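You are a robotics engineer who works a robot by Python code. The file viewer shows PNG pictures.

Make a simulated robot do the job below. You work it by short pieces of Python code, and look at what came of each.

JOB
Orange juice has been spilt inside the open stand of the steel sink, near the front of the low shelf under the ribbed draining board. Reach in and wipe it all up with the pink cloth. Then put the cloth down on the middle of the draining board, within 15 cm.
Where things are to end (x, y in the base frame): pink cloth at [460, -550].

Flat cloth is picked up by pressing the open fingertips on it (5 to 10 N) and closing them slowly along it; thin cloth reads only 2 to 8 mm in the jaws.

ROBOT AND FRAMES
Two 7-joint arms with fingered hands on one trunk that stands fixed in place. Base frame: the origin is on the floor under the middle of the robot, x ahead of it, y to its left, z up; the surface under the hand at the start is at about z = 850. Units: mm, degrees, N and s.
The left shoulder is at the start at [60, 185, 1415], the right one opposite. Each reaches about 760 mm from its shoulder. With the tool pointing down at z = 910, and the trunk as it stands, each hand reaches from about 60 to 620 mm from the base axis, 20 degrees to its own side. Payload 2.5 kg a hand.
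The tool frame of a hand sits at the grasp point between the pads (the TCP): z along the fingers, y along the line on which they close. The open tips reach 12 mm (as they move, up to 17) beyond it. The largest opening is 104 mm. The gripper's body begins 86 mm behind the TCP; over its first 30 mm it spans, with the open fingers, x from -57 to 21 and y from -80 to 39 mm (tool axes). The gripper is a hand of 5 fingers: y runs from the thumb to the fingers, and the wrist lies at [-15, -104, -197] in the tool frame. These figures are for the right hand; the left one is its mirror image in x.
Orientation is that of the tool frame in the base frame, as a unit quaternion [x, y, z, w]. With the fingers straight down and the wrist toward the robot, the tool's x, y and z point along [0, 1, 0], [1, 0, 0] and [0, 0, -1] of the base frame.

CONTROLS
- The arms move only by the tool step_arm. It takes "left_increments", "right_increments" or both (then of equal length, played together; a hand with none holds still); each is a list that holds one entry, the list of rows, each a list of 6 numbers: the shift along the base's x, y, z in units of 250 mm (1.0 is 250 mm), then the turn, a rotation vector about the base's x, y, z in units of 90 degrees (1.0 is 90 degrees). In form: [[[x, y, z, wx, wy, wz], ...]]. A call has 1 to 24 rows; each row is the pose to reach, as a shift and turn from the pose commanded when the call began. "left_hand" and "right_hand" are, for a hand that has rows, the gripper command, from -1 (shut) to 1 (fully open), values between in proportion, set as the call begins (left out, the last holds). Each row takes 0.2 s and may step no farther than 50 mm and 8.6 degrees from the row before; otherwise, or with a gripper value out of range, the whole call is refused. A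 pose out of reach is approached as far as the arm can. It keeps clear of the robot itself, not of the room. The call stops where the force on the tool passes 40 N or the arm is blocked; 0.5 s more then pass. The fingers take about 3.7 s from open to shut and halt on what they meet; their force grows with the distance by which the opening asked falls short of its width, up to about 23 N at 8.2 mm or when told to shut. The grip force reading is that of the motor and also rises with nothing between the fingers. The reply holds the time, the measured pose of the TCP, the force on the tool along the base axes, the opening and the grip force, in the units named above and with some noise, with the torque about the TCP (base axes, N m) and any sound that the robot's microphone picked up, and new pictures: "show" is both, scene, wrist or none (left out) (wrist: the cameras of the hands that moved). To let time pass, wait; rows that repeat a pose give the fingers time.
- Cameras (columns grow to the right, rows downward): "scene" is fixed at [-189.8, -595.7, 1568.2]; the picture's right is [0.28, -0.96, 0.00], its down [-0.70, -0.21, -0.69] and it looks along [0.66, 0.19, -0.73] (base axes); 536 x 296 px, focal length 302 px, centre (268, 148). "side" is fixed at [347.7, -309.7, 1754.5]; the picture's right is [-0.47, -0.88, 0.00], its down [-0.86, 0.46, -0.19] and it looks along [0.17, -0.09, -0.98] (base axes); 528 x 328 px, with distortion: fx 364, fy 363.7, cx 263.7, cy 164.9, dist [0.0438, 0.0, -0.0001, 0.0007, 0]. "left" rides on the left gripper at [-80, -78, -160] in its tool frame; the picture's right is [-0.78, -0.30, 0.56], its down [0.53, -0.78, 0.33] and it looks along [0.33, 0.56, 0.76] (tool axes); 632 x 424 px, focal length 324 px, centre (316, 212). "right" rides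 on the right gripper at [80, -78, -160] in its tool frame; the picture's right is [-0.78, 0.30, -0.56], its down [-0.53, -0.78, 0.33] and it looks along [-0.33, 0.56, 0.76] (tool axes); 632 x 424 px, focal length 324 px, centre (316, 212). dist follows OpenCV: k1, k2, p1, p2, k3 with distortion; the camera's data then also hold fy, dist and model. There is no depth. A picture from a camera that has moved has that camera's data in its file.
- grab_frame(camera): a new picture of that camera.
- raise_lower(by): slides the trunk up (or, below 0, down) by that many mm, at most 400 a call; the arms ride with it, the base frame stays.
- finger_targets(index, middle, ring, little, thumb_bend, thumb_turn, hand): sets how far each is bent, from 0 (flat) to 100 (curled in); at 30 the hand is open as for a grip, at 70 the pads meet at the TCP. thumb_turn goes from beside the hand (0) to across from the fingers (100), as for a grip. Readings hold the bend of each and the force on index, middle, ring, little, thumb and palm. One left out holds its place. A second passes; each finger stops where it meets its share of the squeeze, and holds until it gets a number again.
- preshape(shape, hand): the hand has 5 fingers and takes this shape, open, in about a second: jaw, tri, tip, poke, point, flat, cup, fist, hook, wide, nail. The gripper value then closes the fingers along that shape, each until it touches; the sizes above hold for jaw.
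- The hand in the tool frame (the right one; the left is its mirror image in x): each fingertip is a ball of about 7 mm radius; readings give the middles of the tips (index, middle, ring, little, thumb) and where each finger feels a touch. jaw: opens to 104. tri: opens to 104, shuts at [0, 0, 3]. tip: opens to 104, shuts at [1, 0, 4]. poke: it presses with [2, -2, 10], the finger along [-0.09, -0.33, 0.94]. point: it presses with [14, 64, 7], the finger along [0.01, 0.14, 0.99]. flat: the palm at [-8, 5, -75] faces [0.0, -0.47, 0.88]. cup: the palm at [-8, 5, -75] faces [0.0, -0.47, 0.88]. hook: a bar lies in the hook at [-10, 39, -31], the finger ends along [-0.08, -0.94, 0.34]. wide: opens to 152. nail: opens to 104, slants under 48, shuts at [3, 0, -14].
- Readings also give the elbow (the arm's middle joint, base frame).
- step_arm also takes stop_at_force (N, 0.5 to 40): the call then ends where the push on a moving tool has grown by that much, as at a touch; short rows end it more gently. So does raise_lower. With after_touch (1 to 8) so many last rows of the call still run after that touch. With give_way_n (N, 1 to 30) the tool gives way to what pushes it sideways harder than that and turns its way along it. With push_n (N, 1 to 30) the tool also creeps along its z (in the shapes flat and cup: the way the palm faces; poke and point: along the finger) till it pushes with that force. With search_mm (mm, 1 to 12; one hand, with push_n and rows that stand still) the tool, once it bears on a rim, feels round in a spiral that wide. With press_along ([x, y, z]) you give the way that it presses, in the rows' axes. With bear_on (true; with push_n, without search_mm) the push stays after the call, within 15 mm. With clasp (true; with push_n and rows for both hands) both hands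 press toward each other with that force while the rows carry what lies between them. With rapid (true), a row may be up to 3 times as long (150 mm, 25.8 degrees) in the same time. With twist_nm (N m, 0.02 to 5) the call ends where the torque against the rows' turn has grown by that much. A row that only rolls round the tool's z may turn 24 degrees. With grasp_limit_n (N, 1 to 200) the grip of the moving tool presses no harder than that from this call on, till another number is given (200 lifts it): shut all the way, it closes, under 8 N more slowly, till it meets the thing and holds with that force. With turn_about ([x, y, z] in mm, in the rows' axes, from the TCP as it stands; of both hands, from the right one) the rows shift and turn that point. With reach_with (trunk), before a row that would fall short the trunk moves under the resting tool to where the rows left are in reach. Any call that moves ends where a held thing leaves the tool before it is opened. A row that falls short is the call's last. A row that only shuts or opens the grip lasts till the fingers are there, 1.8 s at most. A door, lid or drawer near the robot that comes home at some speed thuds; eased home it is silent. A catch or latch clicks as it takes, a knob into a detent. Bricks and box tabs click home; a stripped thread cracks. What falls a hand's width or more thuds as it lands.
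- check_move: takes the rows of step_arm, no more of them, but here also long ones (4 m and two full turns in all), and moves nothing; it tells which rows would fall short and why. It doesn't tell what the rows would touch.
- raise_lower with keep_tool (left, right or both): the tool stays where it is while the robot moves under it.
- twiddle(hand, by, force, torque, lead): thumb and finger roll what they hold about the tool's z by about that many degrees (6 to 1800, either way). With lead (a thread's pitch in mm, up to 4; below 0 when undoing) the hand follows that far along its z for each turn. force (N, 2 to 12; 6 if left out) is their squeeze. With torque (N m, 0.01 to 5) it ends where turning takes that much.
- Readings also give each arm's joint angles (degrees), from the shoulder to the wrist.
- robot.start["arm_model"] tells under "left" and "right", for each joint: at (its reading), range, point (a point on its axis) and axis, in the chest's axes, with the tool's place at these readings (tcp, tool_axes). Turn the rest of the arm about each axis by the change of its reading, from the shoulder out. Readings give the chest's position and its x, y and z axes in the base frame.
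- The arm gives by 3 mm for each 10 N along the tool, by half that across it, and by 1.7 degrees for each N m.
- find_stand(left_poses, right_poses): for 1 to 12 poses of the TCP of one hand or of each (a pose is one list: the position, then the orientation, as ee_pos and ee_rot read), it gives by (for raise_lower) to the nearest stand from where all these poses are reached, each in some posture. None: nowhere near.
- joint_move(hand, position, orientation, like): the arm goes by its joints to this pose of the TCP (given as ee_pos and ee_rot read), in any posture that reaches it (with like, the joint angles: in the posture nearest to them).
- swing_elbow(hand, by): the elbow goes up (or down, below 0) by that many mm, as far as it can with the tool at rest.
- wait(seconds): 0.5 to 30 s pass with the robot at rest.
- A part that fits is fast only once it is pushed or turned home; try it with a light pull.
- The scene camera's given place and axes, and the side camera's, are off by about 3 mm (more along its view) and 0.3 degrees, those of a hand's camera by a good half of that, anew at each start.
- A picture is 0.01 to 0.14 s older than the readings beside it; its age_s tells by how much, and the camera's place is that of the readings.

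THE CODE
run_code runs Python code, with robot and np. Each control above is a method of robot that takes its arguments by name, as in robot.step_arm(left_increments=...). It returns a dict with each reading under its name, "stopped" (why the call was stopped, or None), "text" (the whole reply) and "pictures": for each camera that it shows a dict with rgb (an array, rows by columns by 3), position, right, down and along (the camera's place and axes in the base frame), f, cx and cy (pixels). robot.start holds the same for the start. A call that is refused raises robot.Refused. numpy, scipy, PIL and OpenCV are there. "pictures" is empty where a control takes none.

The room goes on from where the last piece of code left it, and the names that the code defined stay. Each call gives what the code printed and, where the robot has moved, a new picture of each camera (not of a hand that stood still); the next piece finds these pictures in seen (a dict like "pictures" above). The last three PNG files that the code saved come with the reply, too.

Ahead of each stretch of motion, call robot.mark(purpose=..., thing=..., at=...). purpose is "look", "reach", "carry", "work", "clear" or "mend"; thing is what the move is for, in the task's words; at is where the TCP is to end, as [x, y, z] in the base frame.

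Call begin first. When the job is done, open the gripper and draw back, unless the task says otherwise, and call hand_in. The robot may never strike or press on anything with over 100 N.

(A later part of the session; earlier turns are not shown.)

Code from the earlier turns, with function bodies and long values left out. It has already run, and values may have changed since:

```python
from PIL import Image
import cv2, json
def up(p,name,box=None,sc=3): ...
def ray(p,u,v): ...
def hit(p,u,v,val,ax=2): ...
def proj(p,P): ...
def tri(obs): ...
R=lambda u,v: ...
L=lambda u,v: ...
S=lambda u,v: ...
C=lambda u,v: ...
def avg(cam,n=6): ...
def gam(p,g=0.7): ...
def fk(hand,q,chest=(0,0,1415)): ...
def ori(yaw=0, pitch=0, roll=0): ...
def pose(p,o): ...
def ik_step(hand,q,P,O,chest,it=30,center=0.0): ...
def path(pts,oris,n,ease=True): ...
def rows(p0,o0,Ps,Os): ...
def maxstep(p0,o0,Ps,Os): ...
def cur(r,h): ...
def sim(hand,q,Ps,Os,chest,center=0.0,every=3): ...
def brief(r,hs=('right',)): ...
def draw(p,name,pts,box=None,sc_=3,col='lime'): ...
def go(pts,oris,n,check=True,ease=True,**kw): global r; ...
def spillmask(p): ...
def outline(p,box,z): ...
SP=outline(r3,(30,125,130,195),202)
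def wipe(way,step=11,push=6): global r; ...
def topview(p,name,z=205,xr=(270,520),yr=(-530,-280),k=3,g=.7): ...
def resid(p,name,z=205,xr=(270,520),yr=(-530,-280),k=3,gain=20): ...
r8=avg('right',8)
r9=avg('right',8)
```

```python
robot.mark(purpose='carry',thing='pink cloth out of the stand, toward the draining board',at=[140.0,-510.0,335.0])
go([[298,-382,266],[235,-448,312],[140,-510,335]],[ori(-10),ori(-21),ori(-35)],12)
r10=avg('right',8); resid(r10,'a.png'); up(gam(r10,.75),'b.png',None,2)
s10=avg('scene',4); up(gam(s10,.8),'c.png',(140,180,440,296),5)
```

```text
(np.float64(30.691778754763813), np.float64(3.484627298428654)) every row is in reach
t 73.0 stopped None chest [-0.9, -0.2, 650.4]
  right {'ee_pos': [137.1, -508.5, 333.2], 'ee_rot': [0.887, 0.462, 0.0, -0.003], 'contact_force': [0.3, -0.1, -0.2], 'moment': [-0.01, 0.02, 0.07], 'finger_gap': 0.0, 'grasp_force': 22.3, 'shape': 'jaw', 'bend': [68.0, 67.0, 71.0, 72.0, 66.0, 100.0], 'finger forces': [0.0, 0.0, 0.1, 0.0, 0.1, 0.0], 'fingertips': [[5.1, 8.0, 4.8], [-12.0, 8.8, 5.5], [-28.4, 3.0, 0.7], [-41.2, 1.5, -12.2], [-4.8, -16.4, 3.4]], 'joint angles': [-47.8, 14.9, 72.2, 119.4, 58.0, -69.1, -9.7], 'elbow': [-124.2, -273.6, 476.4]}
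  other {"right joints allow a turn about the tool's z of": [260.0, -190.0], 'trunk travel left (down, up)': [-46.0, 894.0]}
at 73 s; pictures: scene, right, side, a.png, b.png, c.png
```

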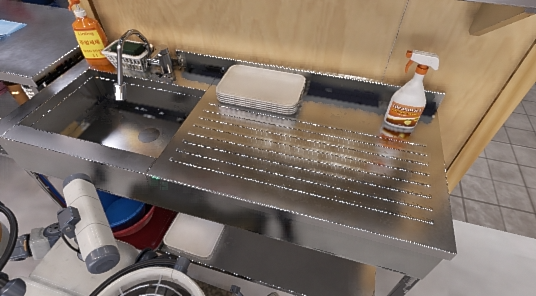

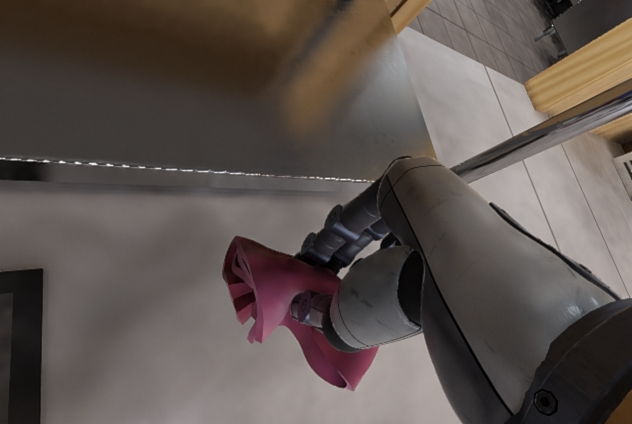

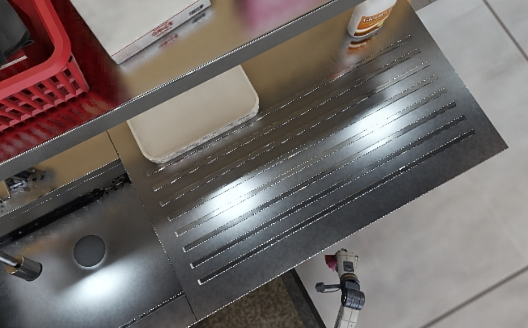

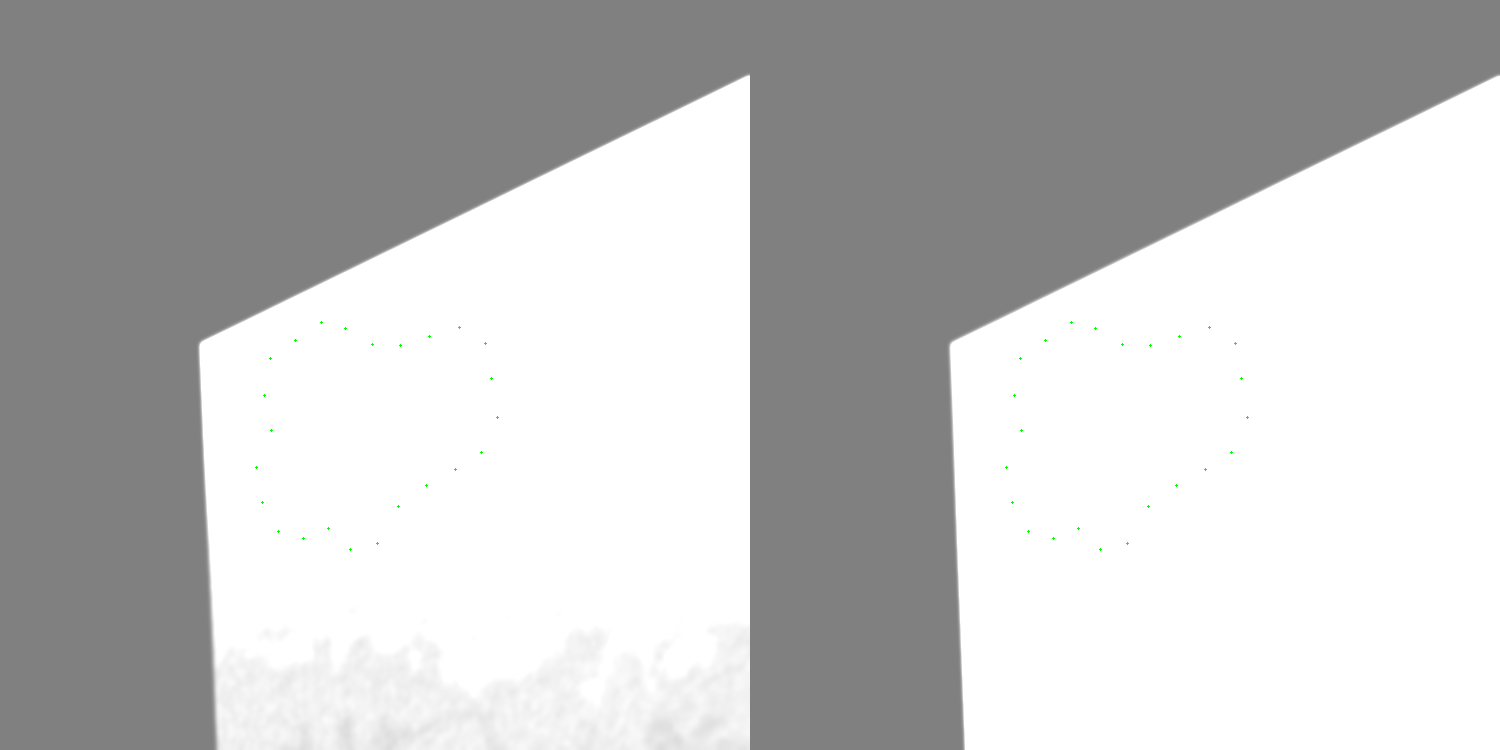

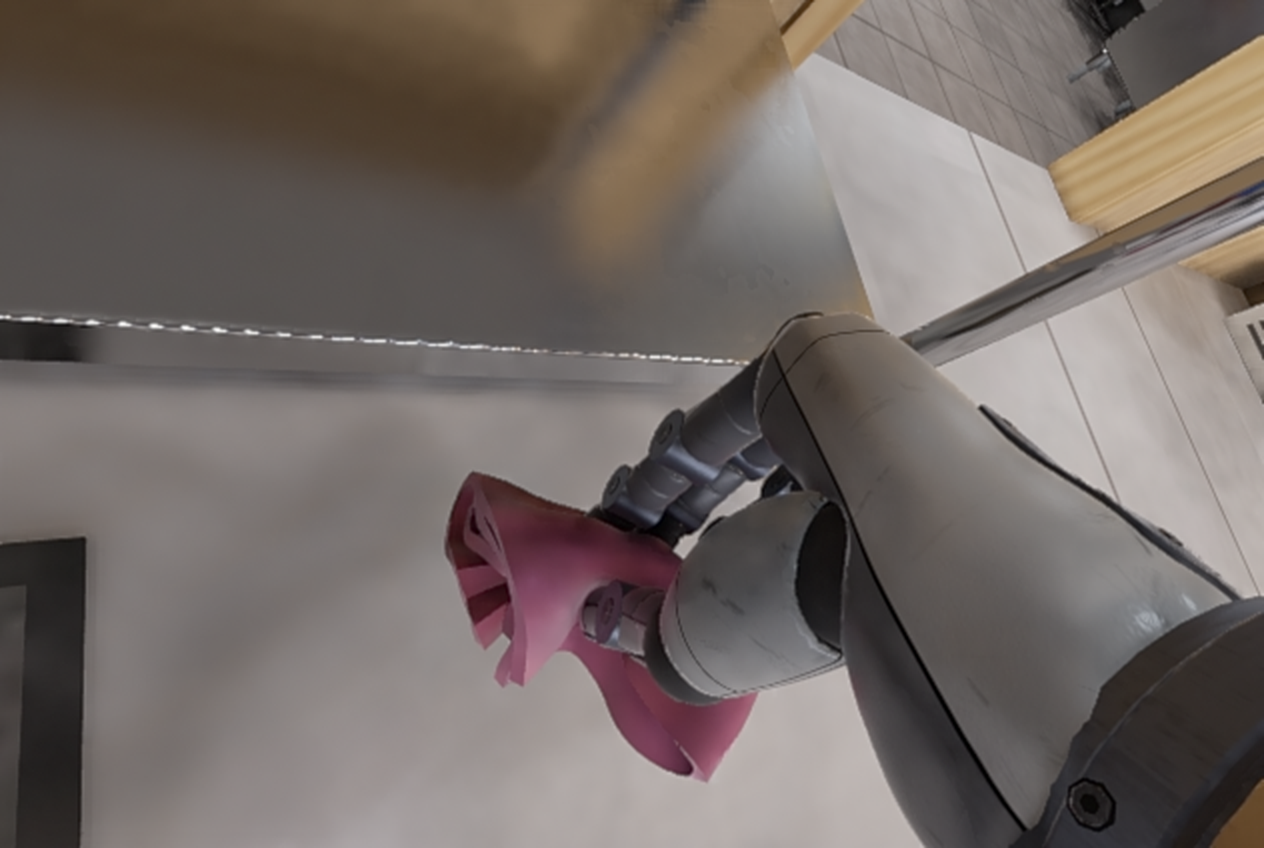

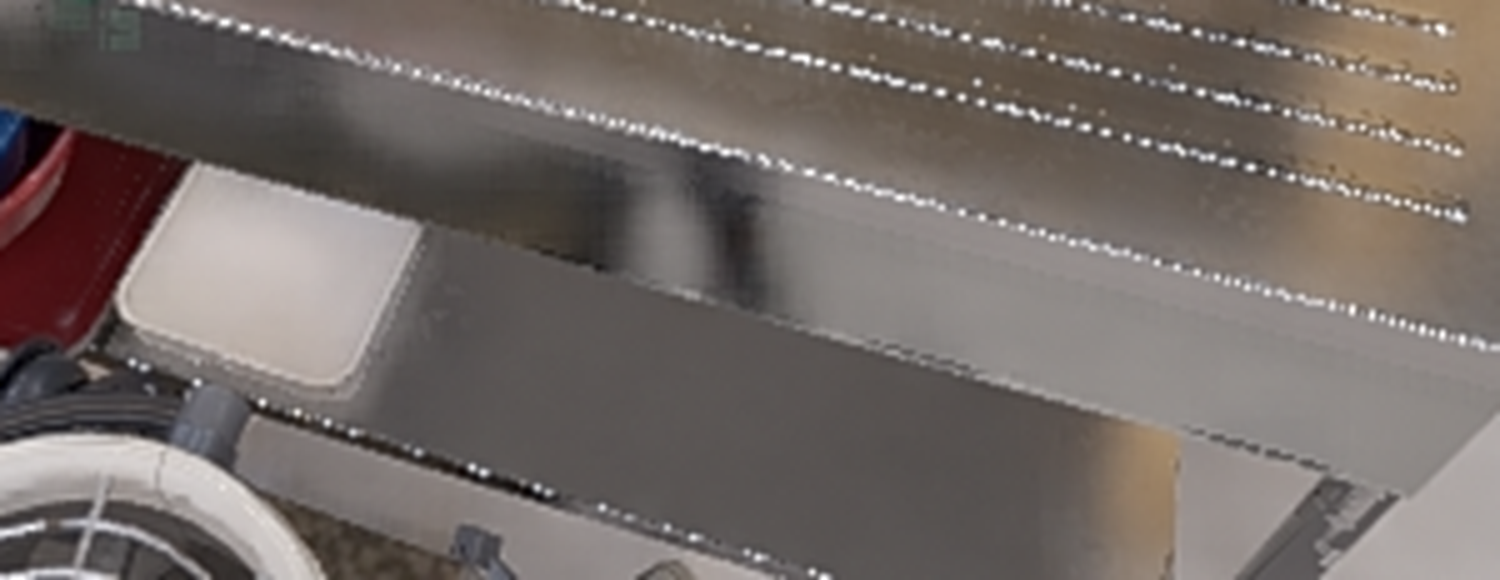

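```python
def resid2(p,name,z=205,xr=(270,470),yr=(-540,-340),k=4,gain=20):
    xs=np.arange(xr[1],xr[0],-1/k); ys=np.arange(yr[1],yr[0],-1/k)
    X,Y=np.meshgrid(xs,ys,indexing='ij'); D=np.stack([X,Y,np.full_like(X,z)],-1)-p['position']
    zc=D@p['along']; u=p['cx']+p['f']*(D@p['right'])/zc-.5; v=p['cy']+p['f']*(D@p['down'])/zc-.5
    im=cv2.remap(np.array(p['rgb'],np.float32),u.astype(np.float32),v.astype(np.float32),cv2.INTER_LINEAR)
    im=cv2.GaussianBlur(im,(0,0),2); ch=im[...,0]-im[...,2]
    e=ch-np.median(ch,axis=1,keepdims=True)
    e=np.dstack([np.clip(128+e*gain,0,255)]*3).astype(np.uint8)
    for P in SP[::8]: cv2.circle(e,(int((yr[1]-P[1])*k),int((xr[1]-P[0])*k)),1,(0,255,0),-1)
    Image.fromarray(e).save(name)
resid2(r10,'a.png',gain=15)
print(robot.find_stand(right_poses=[pose([465,-545,876],ori(-28)),pose([465,-545,935],ori(-28))])['text'])
```

```text
by: 400.0
at 73 s; pictures: scene, side, a.png
```

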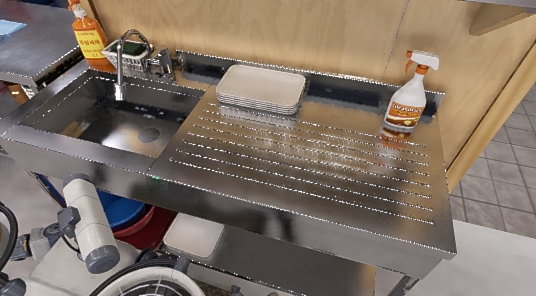

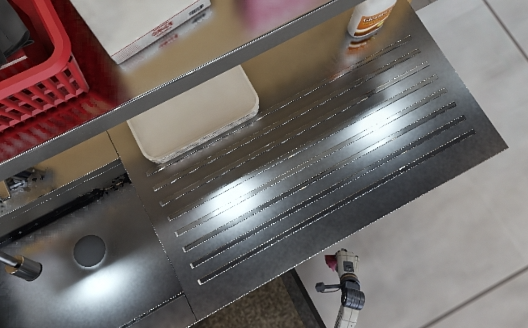

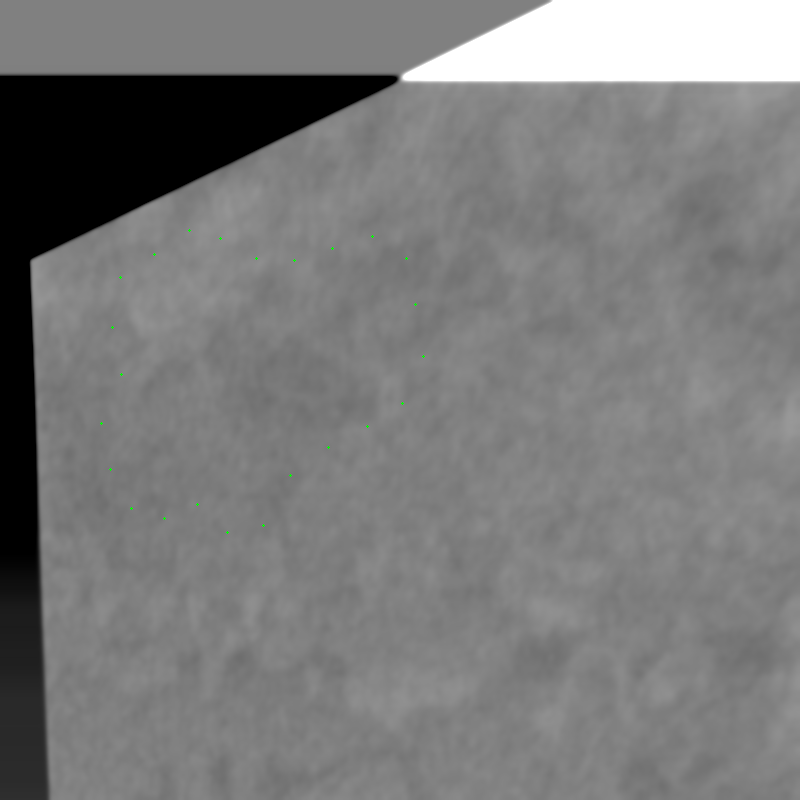

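```python
robot.mark(purpose='carry',thing='pink cloth to the middle of the draining board',at=[470.0,-548.0,876.0])
r=robot.raise_lower(by=400); brief(r)
if r['stopped'] is None:
    r=robot.raise_lower(by=195); brief(r)
if r['stopped'] is None and r['right_ee_pos'][2]>920:
    go([[270,-526,936],[410,-542,924],[470,-548,897]],[ori(-33),ori(-31),ori(-30)],13)
```

```text
t 78.6 stopped None chest [-0.7, 0.6, 1049.5]
  right {'ee_pos': [139.0, -508.8, 732.2], 'ee_rot': [0.887, 0.462, -0.001, -0.002], 'contact_force': [0.3, -0.4, -0.1], 'moment': [0.02, 0.0, 0.12], 'finger_gap': 0.0, 'grasp_force': 22.7, 'shape': 'jaw', 'bend': [68.0, 67.0, 71.0, 72.0, 66.0, 100.0], 'finger forces': [0.1, 0.0, 0.0, 0.0, 0.0, 0.0], 'fingertips': [[5.1, 8.0, 4.8], [-12.0, 8.8, 5.5], [-28.4, 3.0, 0.7], [-41.2, 1.5, -12.2], [-4.8, -16.4, 3.4]], 'joint angles': [-48.0, 15.1, 72.0, 119.4, 57.9, -69.0, -9.5], 'elbow': [-126.3, -272.7, 871.5]}
  other {'trunk travel left (down, up)': [-446.0, 494.0]}
t 81.6 stopped None chest [-0.8, 0.1, 1245.3]
  right {'ee_pos': [139.8, -508.2, 927.2], 'ee_rot': [0.887, 0.462, -0.001, -0.003], 'contact_force': [0.0, 0.3, -0.4], 'moment': [0.01, -0.03, 0.1], 'finger_gap': 0.0, 'grasp_force': 23.0, 'shape': 'jaw', 'bend': [68.0, 67.0, 71.0, 72.0, 66.0, 100.0], 'finger forces': [0.1, 0.0, 0.0, 0.0, 0.1, 0.0], 'fingertips': [[5.1, 8.0, 4.8], [-12.0, 8.8, 5.5], [-28.4, 3.0, 0.7], [-41.2, 1.5, -12.2], [-4.8, -16.4, 3.4]], 'joint angles': [-47.8, 15.0, 72.0, 119.4, 57.8, -69.1, -9.5], 'elbow': [-126.0, -271.3, 1067.3]}
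  other {'trunk travel left (down, up)': [-641.0, 299.0]}
(np.float64(34.44906053788904), np.float64(0.5168463743757031)) every row is in reach
t 84.6 stopped None chest [-0.8, 0.2, 1245.3]
  right {'ee_pos': [468.4, -546.2, 898.9], 'ee_rot': [0.866, 0.5, -0.002, -0.002], 'contact_force': [-0.9, -0.2, 0.1], 'moment': [-0.01, -0.04, 0.05], 'finger_gap': 0.0, 'grasp_force': 23.0, 'shape': 'jaw', 'bend': [68.0, 67.0, 71.0, 72.0, 66.0, 100.0], 'finger forces': [0.0, 0.1, 0.0, 0.0, 0.1, 0.0], 'fingertips': [[5.1, 8.0, 4.8], [-12.0, 8.8, 5.5], [-28.4, 3.0, 0.7], [-41.2, 1.5, -12.2], [-3.3, -15.9, 3.6]], 'joint angles': [20.1, 48.9, 6.3, 63.3, 37.6, -59.2, 7.0], 'elbow': [137.3, -391.5, 1086.2]}
  other {"right joints allow a turn about the tool's z of": [80.0, -40.0], 'trunk travel left (down, up)': [-641.0, 299.0]}
at 85 s; pictures: scene, right, left, side
```

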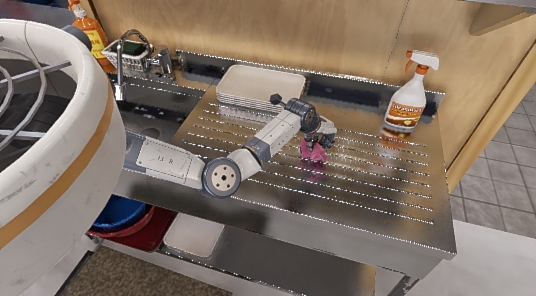

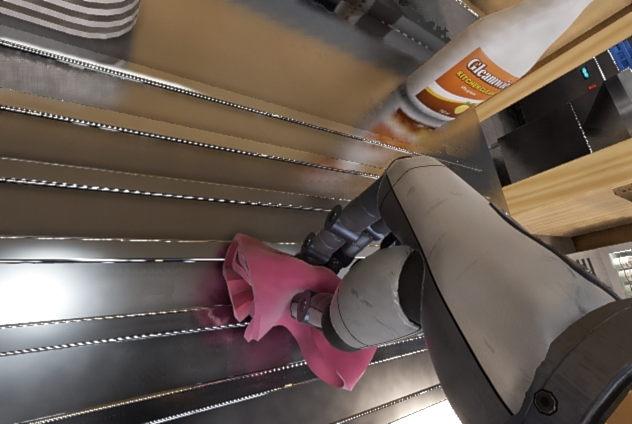

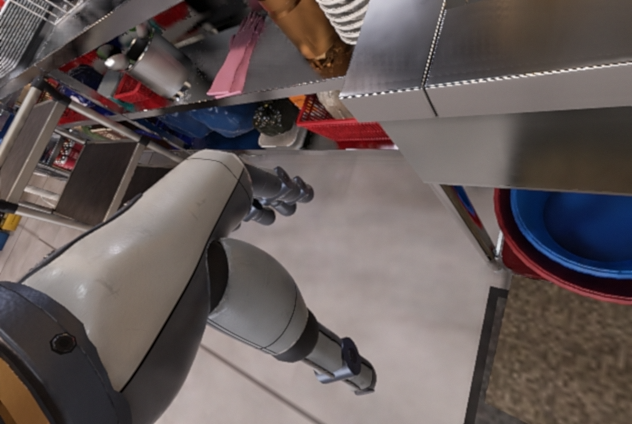

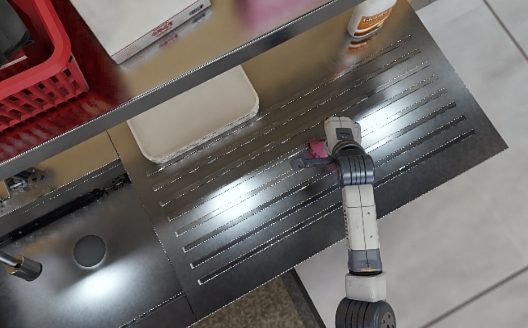

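```python
r=robot.step_arm(right_increments=[[[0,0,d/250,0,0,0] for d in (-5,-10,-14,-17,-19)]],stop_at_force=2.5); brief(r)
robot.mark(purpose='clear',thing='pink cloth',at=[330.0,-480.0,1010.0])
r=robot.step_arm(right_increments=[[[0,0,d/250,0,0,0] for d in (0,0,0,0,0,1,2,3,5,8,13,20)]],right_hand=1); brief(r)
p,_=cur(r,'right')
go([p+[-8,4,45],[400,-515,995],[330,-480,1010]],[ori(-30),ori(-27),ori(-24)],10)
f1=avg('side',2); f2=avg('scene',2)
def pinkc(p,box):
    h=cv2.cvtColor(np.array(p['rgb']).astype(np.uint8),cv2.COLOR_RGB2HSV)
    m=((h[...,0]>158)|(h[...,0]<3))&(h[...,1]>90)&(h[...,2]>90)
    v,u=np.nonzero(m[box[1]:box[3],box[0]:box[2]]); return u.mean()+box[0]+.5,v.mean()+box[1]+.5
print(hit(f1,*pinkc(f1,(260,100,400,220)),860),hit(f2,*pinkc(f2,(270,120,370,200)),860))
up(f1,'a.png',(220,70,460,260),5)
```

```text
t 86.5 stopped stopped in row 5 (right hand): the force on the tool changed by as much as was asked; the commanded pose now lies on the row's line, as far along as the tool got chest [-1.0, 0.4, 1245.3]
  right {'ee_pos': [468.8, -548.1, 882.3], 'ee_rot': [0.866, 0.5, -0.002, -0.002], 'contact_force': [-1.0, 1.4, 1.8], 'moment': [0.02, -0.01, 0.06], 'finger_gap': 0.0, 'grasp_force': 22.5, 'shape': 'jaw', 'bend': [68.0, 67.0, 71.0, 72.0, 66.0, 100.0], 'finger forces': [0.0, 0.1, 0.0, 0.1, 0.0, 0.0], 'fingertips': [[5.1, 8.0, 4.8], [-12.0, 8.8, 5.5], [-28.4, 3.0, 0.7], [-41.2, 1.5, -12.2], [-3.3, -15.9, 3.6]], 'joint angles': [20.8, 47.6, 5.7, 59.6, 37.5, -56.0, 5.3], 'elbow': [142.7, -386.4, 1084.7]}
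  other {"right joints allow a turn about the tool's z of": [80.0, -40.0], 'trunk travel left (down, up)': [-640.0, 300.0], 'stopped in row 5 (right hand)': "the force on the tool changed by as much as was asked; the commanded pose now lies on the row's line, as far along as the tool got"}
t 90.1 stopped None chest [-0.8, 0.2, 1245.3]
  right {'ee_pos': [468.3, -548.9, 901.7], 'ee_rot': [0.867, 0.498, -0.002, -0.001], 'contact_force': [0.7, 0.3, -0.2], 'moment': [-0.01, -0.03, 0.01], 'finger_gap': 103.8, 'grasp_force': 0.1, 'shape': 'jaw', 'bend': [30.0, 30.0, 30.0, 33.0, 30.0, 97.0], 'finger forces': [0.1, 0.0, 0.1, 0.1, 0.1, 0.0], 'fingertips': [[5.9, 58.6, 2.9], [-10.8, 59.0, 4.0], [-26.8, 60.8, 0.2], [-42.5, 53.8, -17.1], [1.2, -60.0, 1.2]], 'joint angles': [20.3, 49.1, 6.5, 63.3, 37.7, -59.5, 7.0], 'elbow': [137.8, -392.2, 1085.0]}
  other {"right joints allow a turn about the tool's z of": [80.0, -40.0], 'trunk travel left (down, up)': [-640.0, 300.0]}
(np.float64(31.570297985801076), np.float64(1.120870904879498)) every row is in reach
t 92.5 stopped None chest [-0.8, 0.2, 1245.3]
  right {'ee_pos': [330.4, -479.3, 1009.2], 'ee_rot': [0.838, 0.545, 0.002, 0.001], 'contact_force': [-0.3, 0.8, 0.0], 'moment': [0.02, 0.0, 0.01], 'finger_gap': 103.8, 'grasp_force': 0.2, 'shape': 'jaw', 'bend': [30.0, 30.0, 30.0, 33.0, 30.0, 97.0], 'finger forces': [0.0, 0.1, 0.0, 0.0, 0.0, 0.0], 'fingertips': [[5.9, 58.6, 2.9], [-10.8, 59.0, 4.0], [-26.8, 60.8, 0.2], [-42.5, 53.8, -17.1], [1.2, -60.0, 1.2]], 'joint angles': [-19.2, 45.5, 49.3, 115.4, 48.5, -86.8, 9.9], 'elbow': [11.3, -386.4, 1068.8]}
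  other {"right joints allow a turn about the tool's z of": [60.0, -120.0], 'trunk travel left (down, up)': [-640.0, 300.0]}
[ 445.7 -544.7  860. ] [ 438.8 -541.1  860. ]
at 93 s; pictures: scene, right, side, a.png
```

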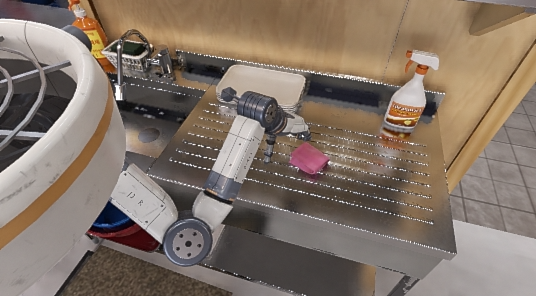

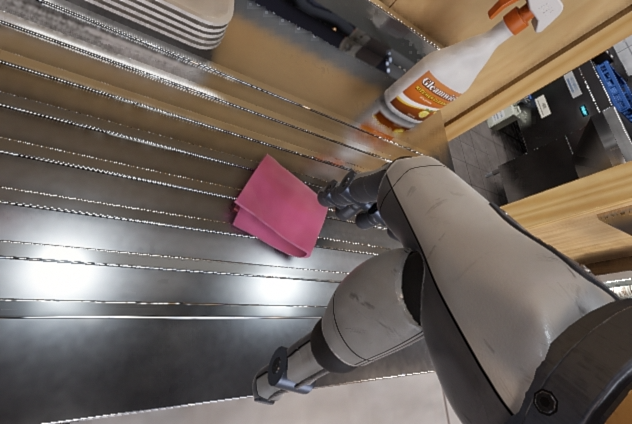

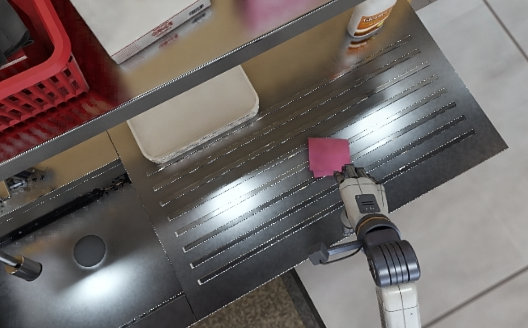

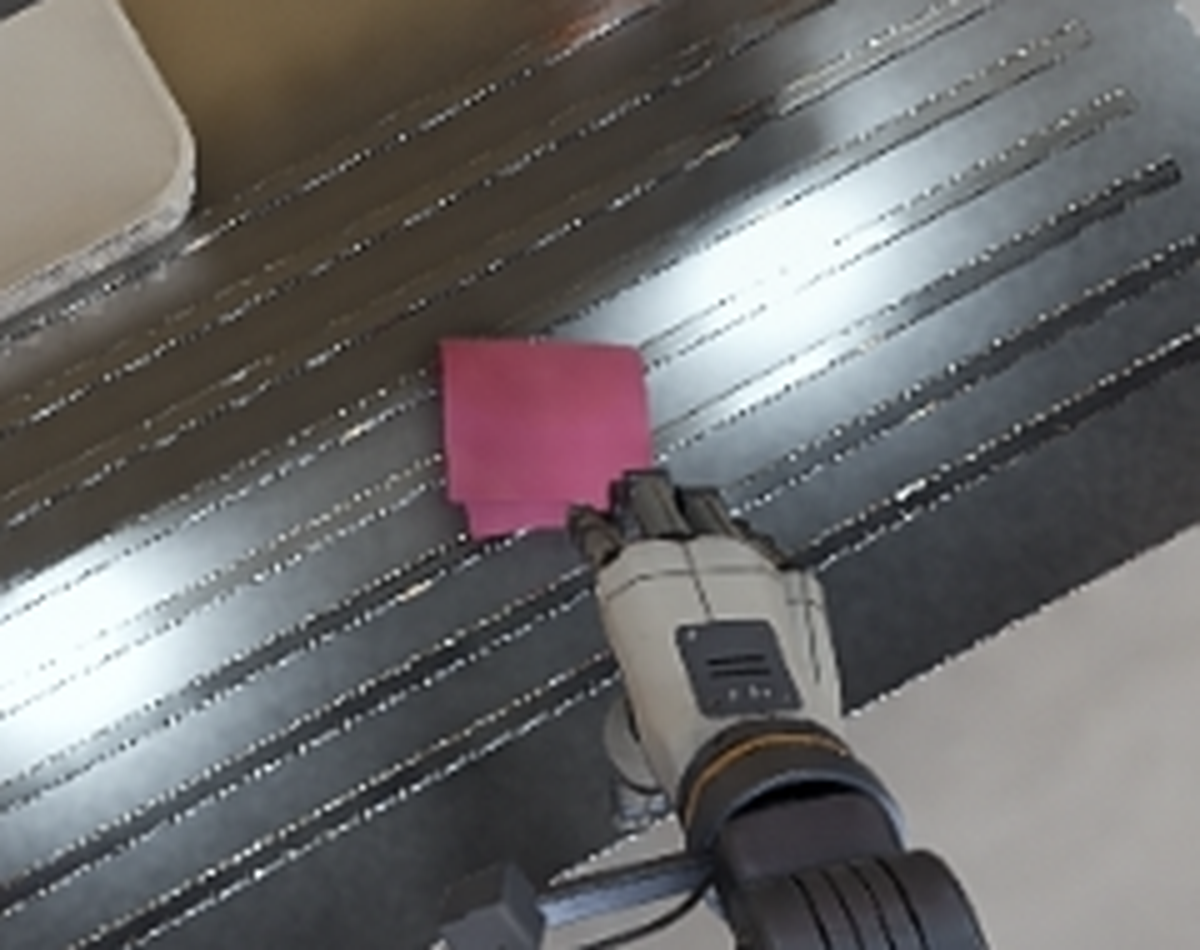

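Request:
hand_in()

```text
Handed in.
```

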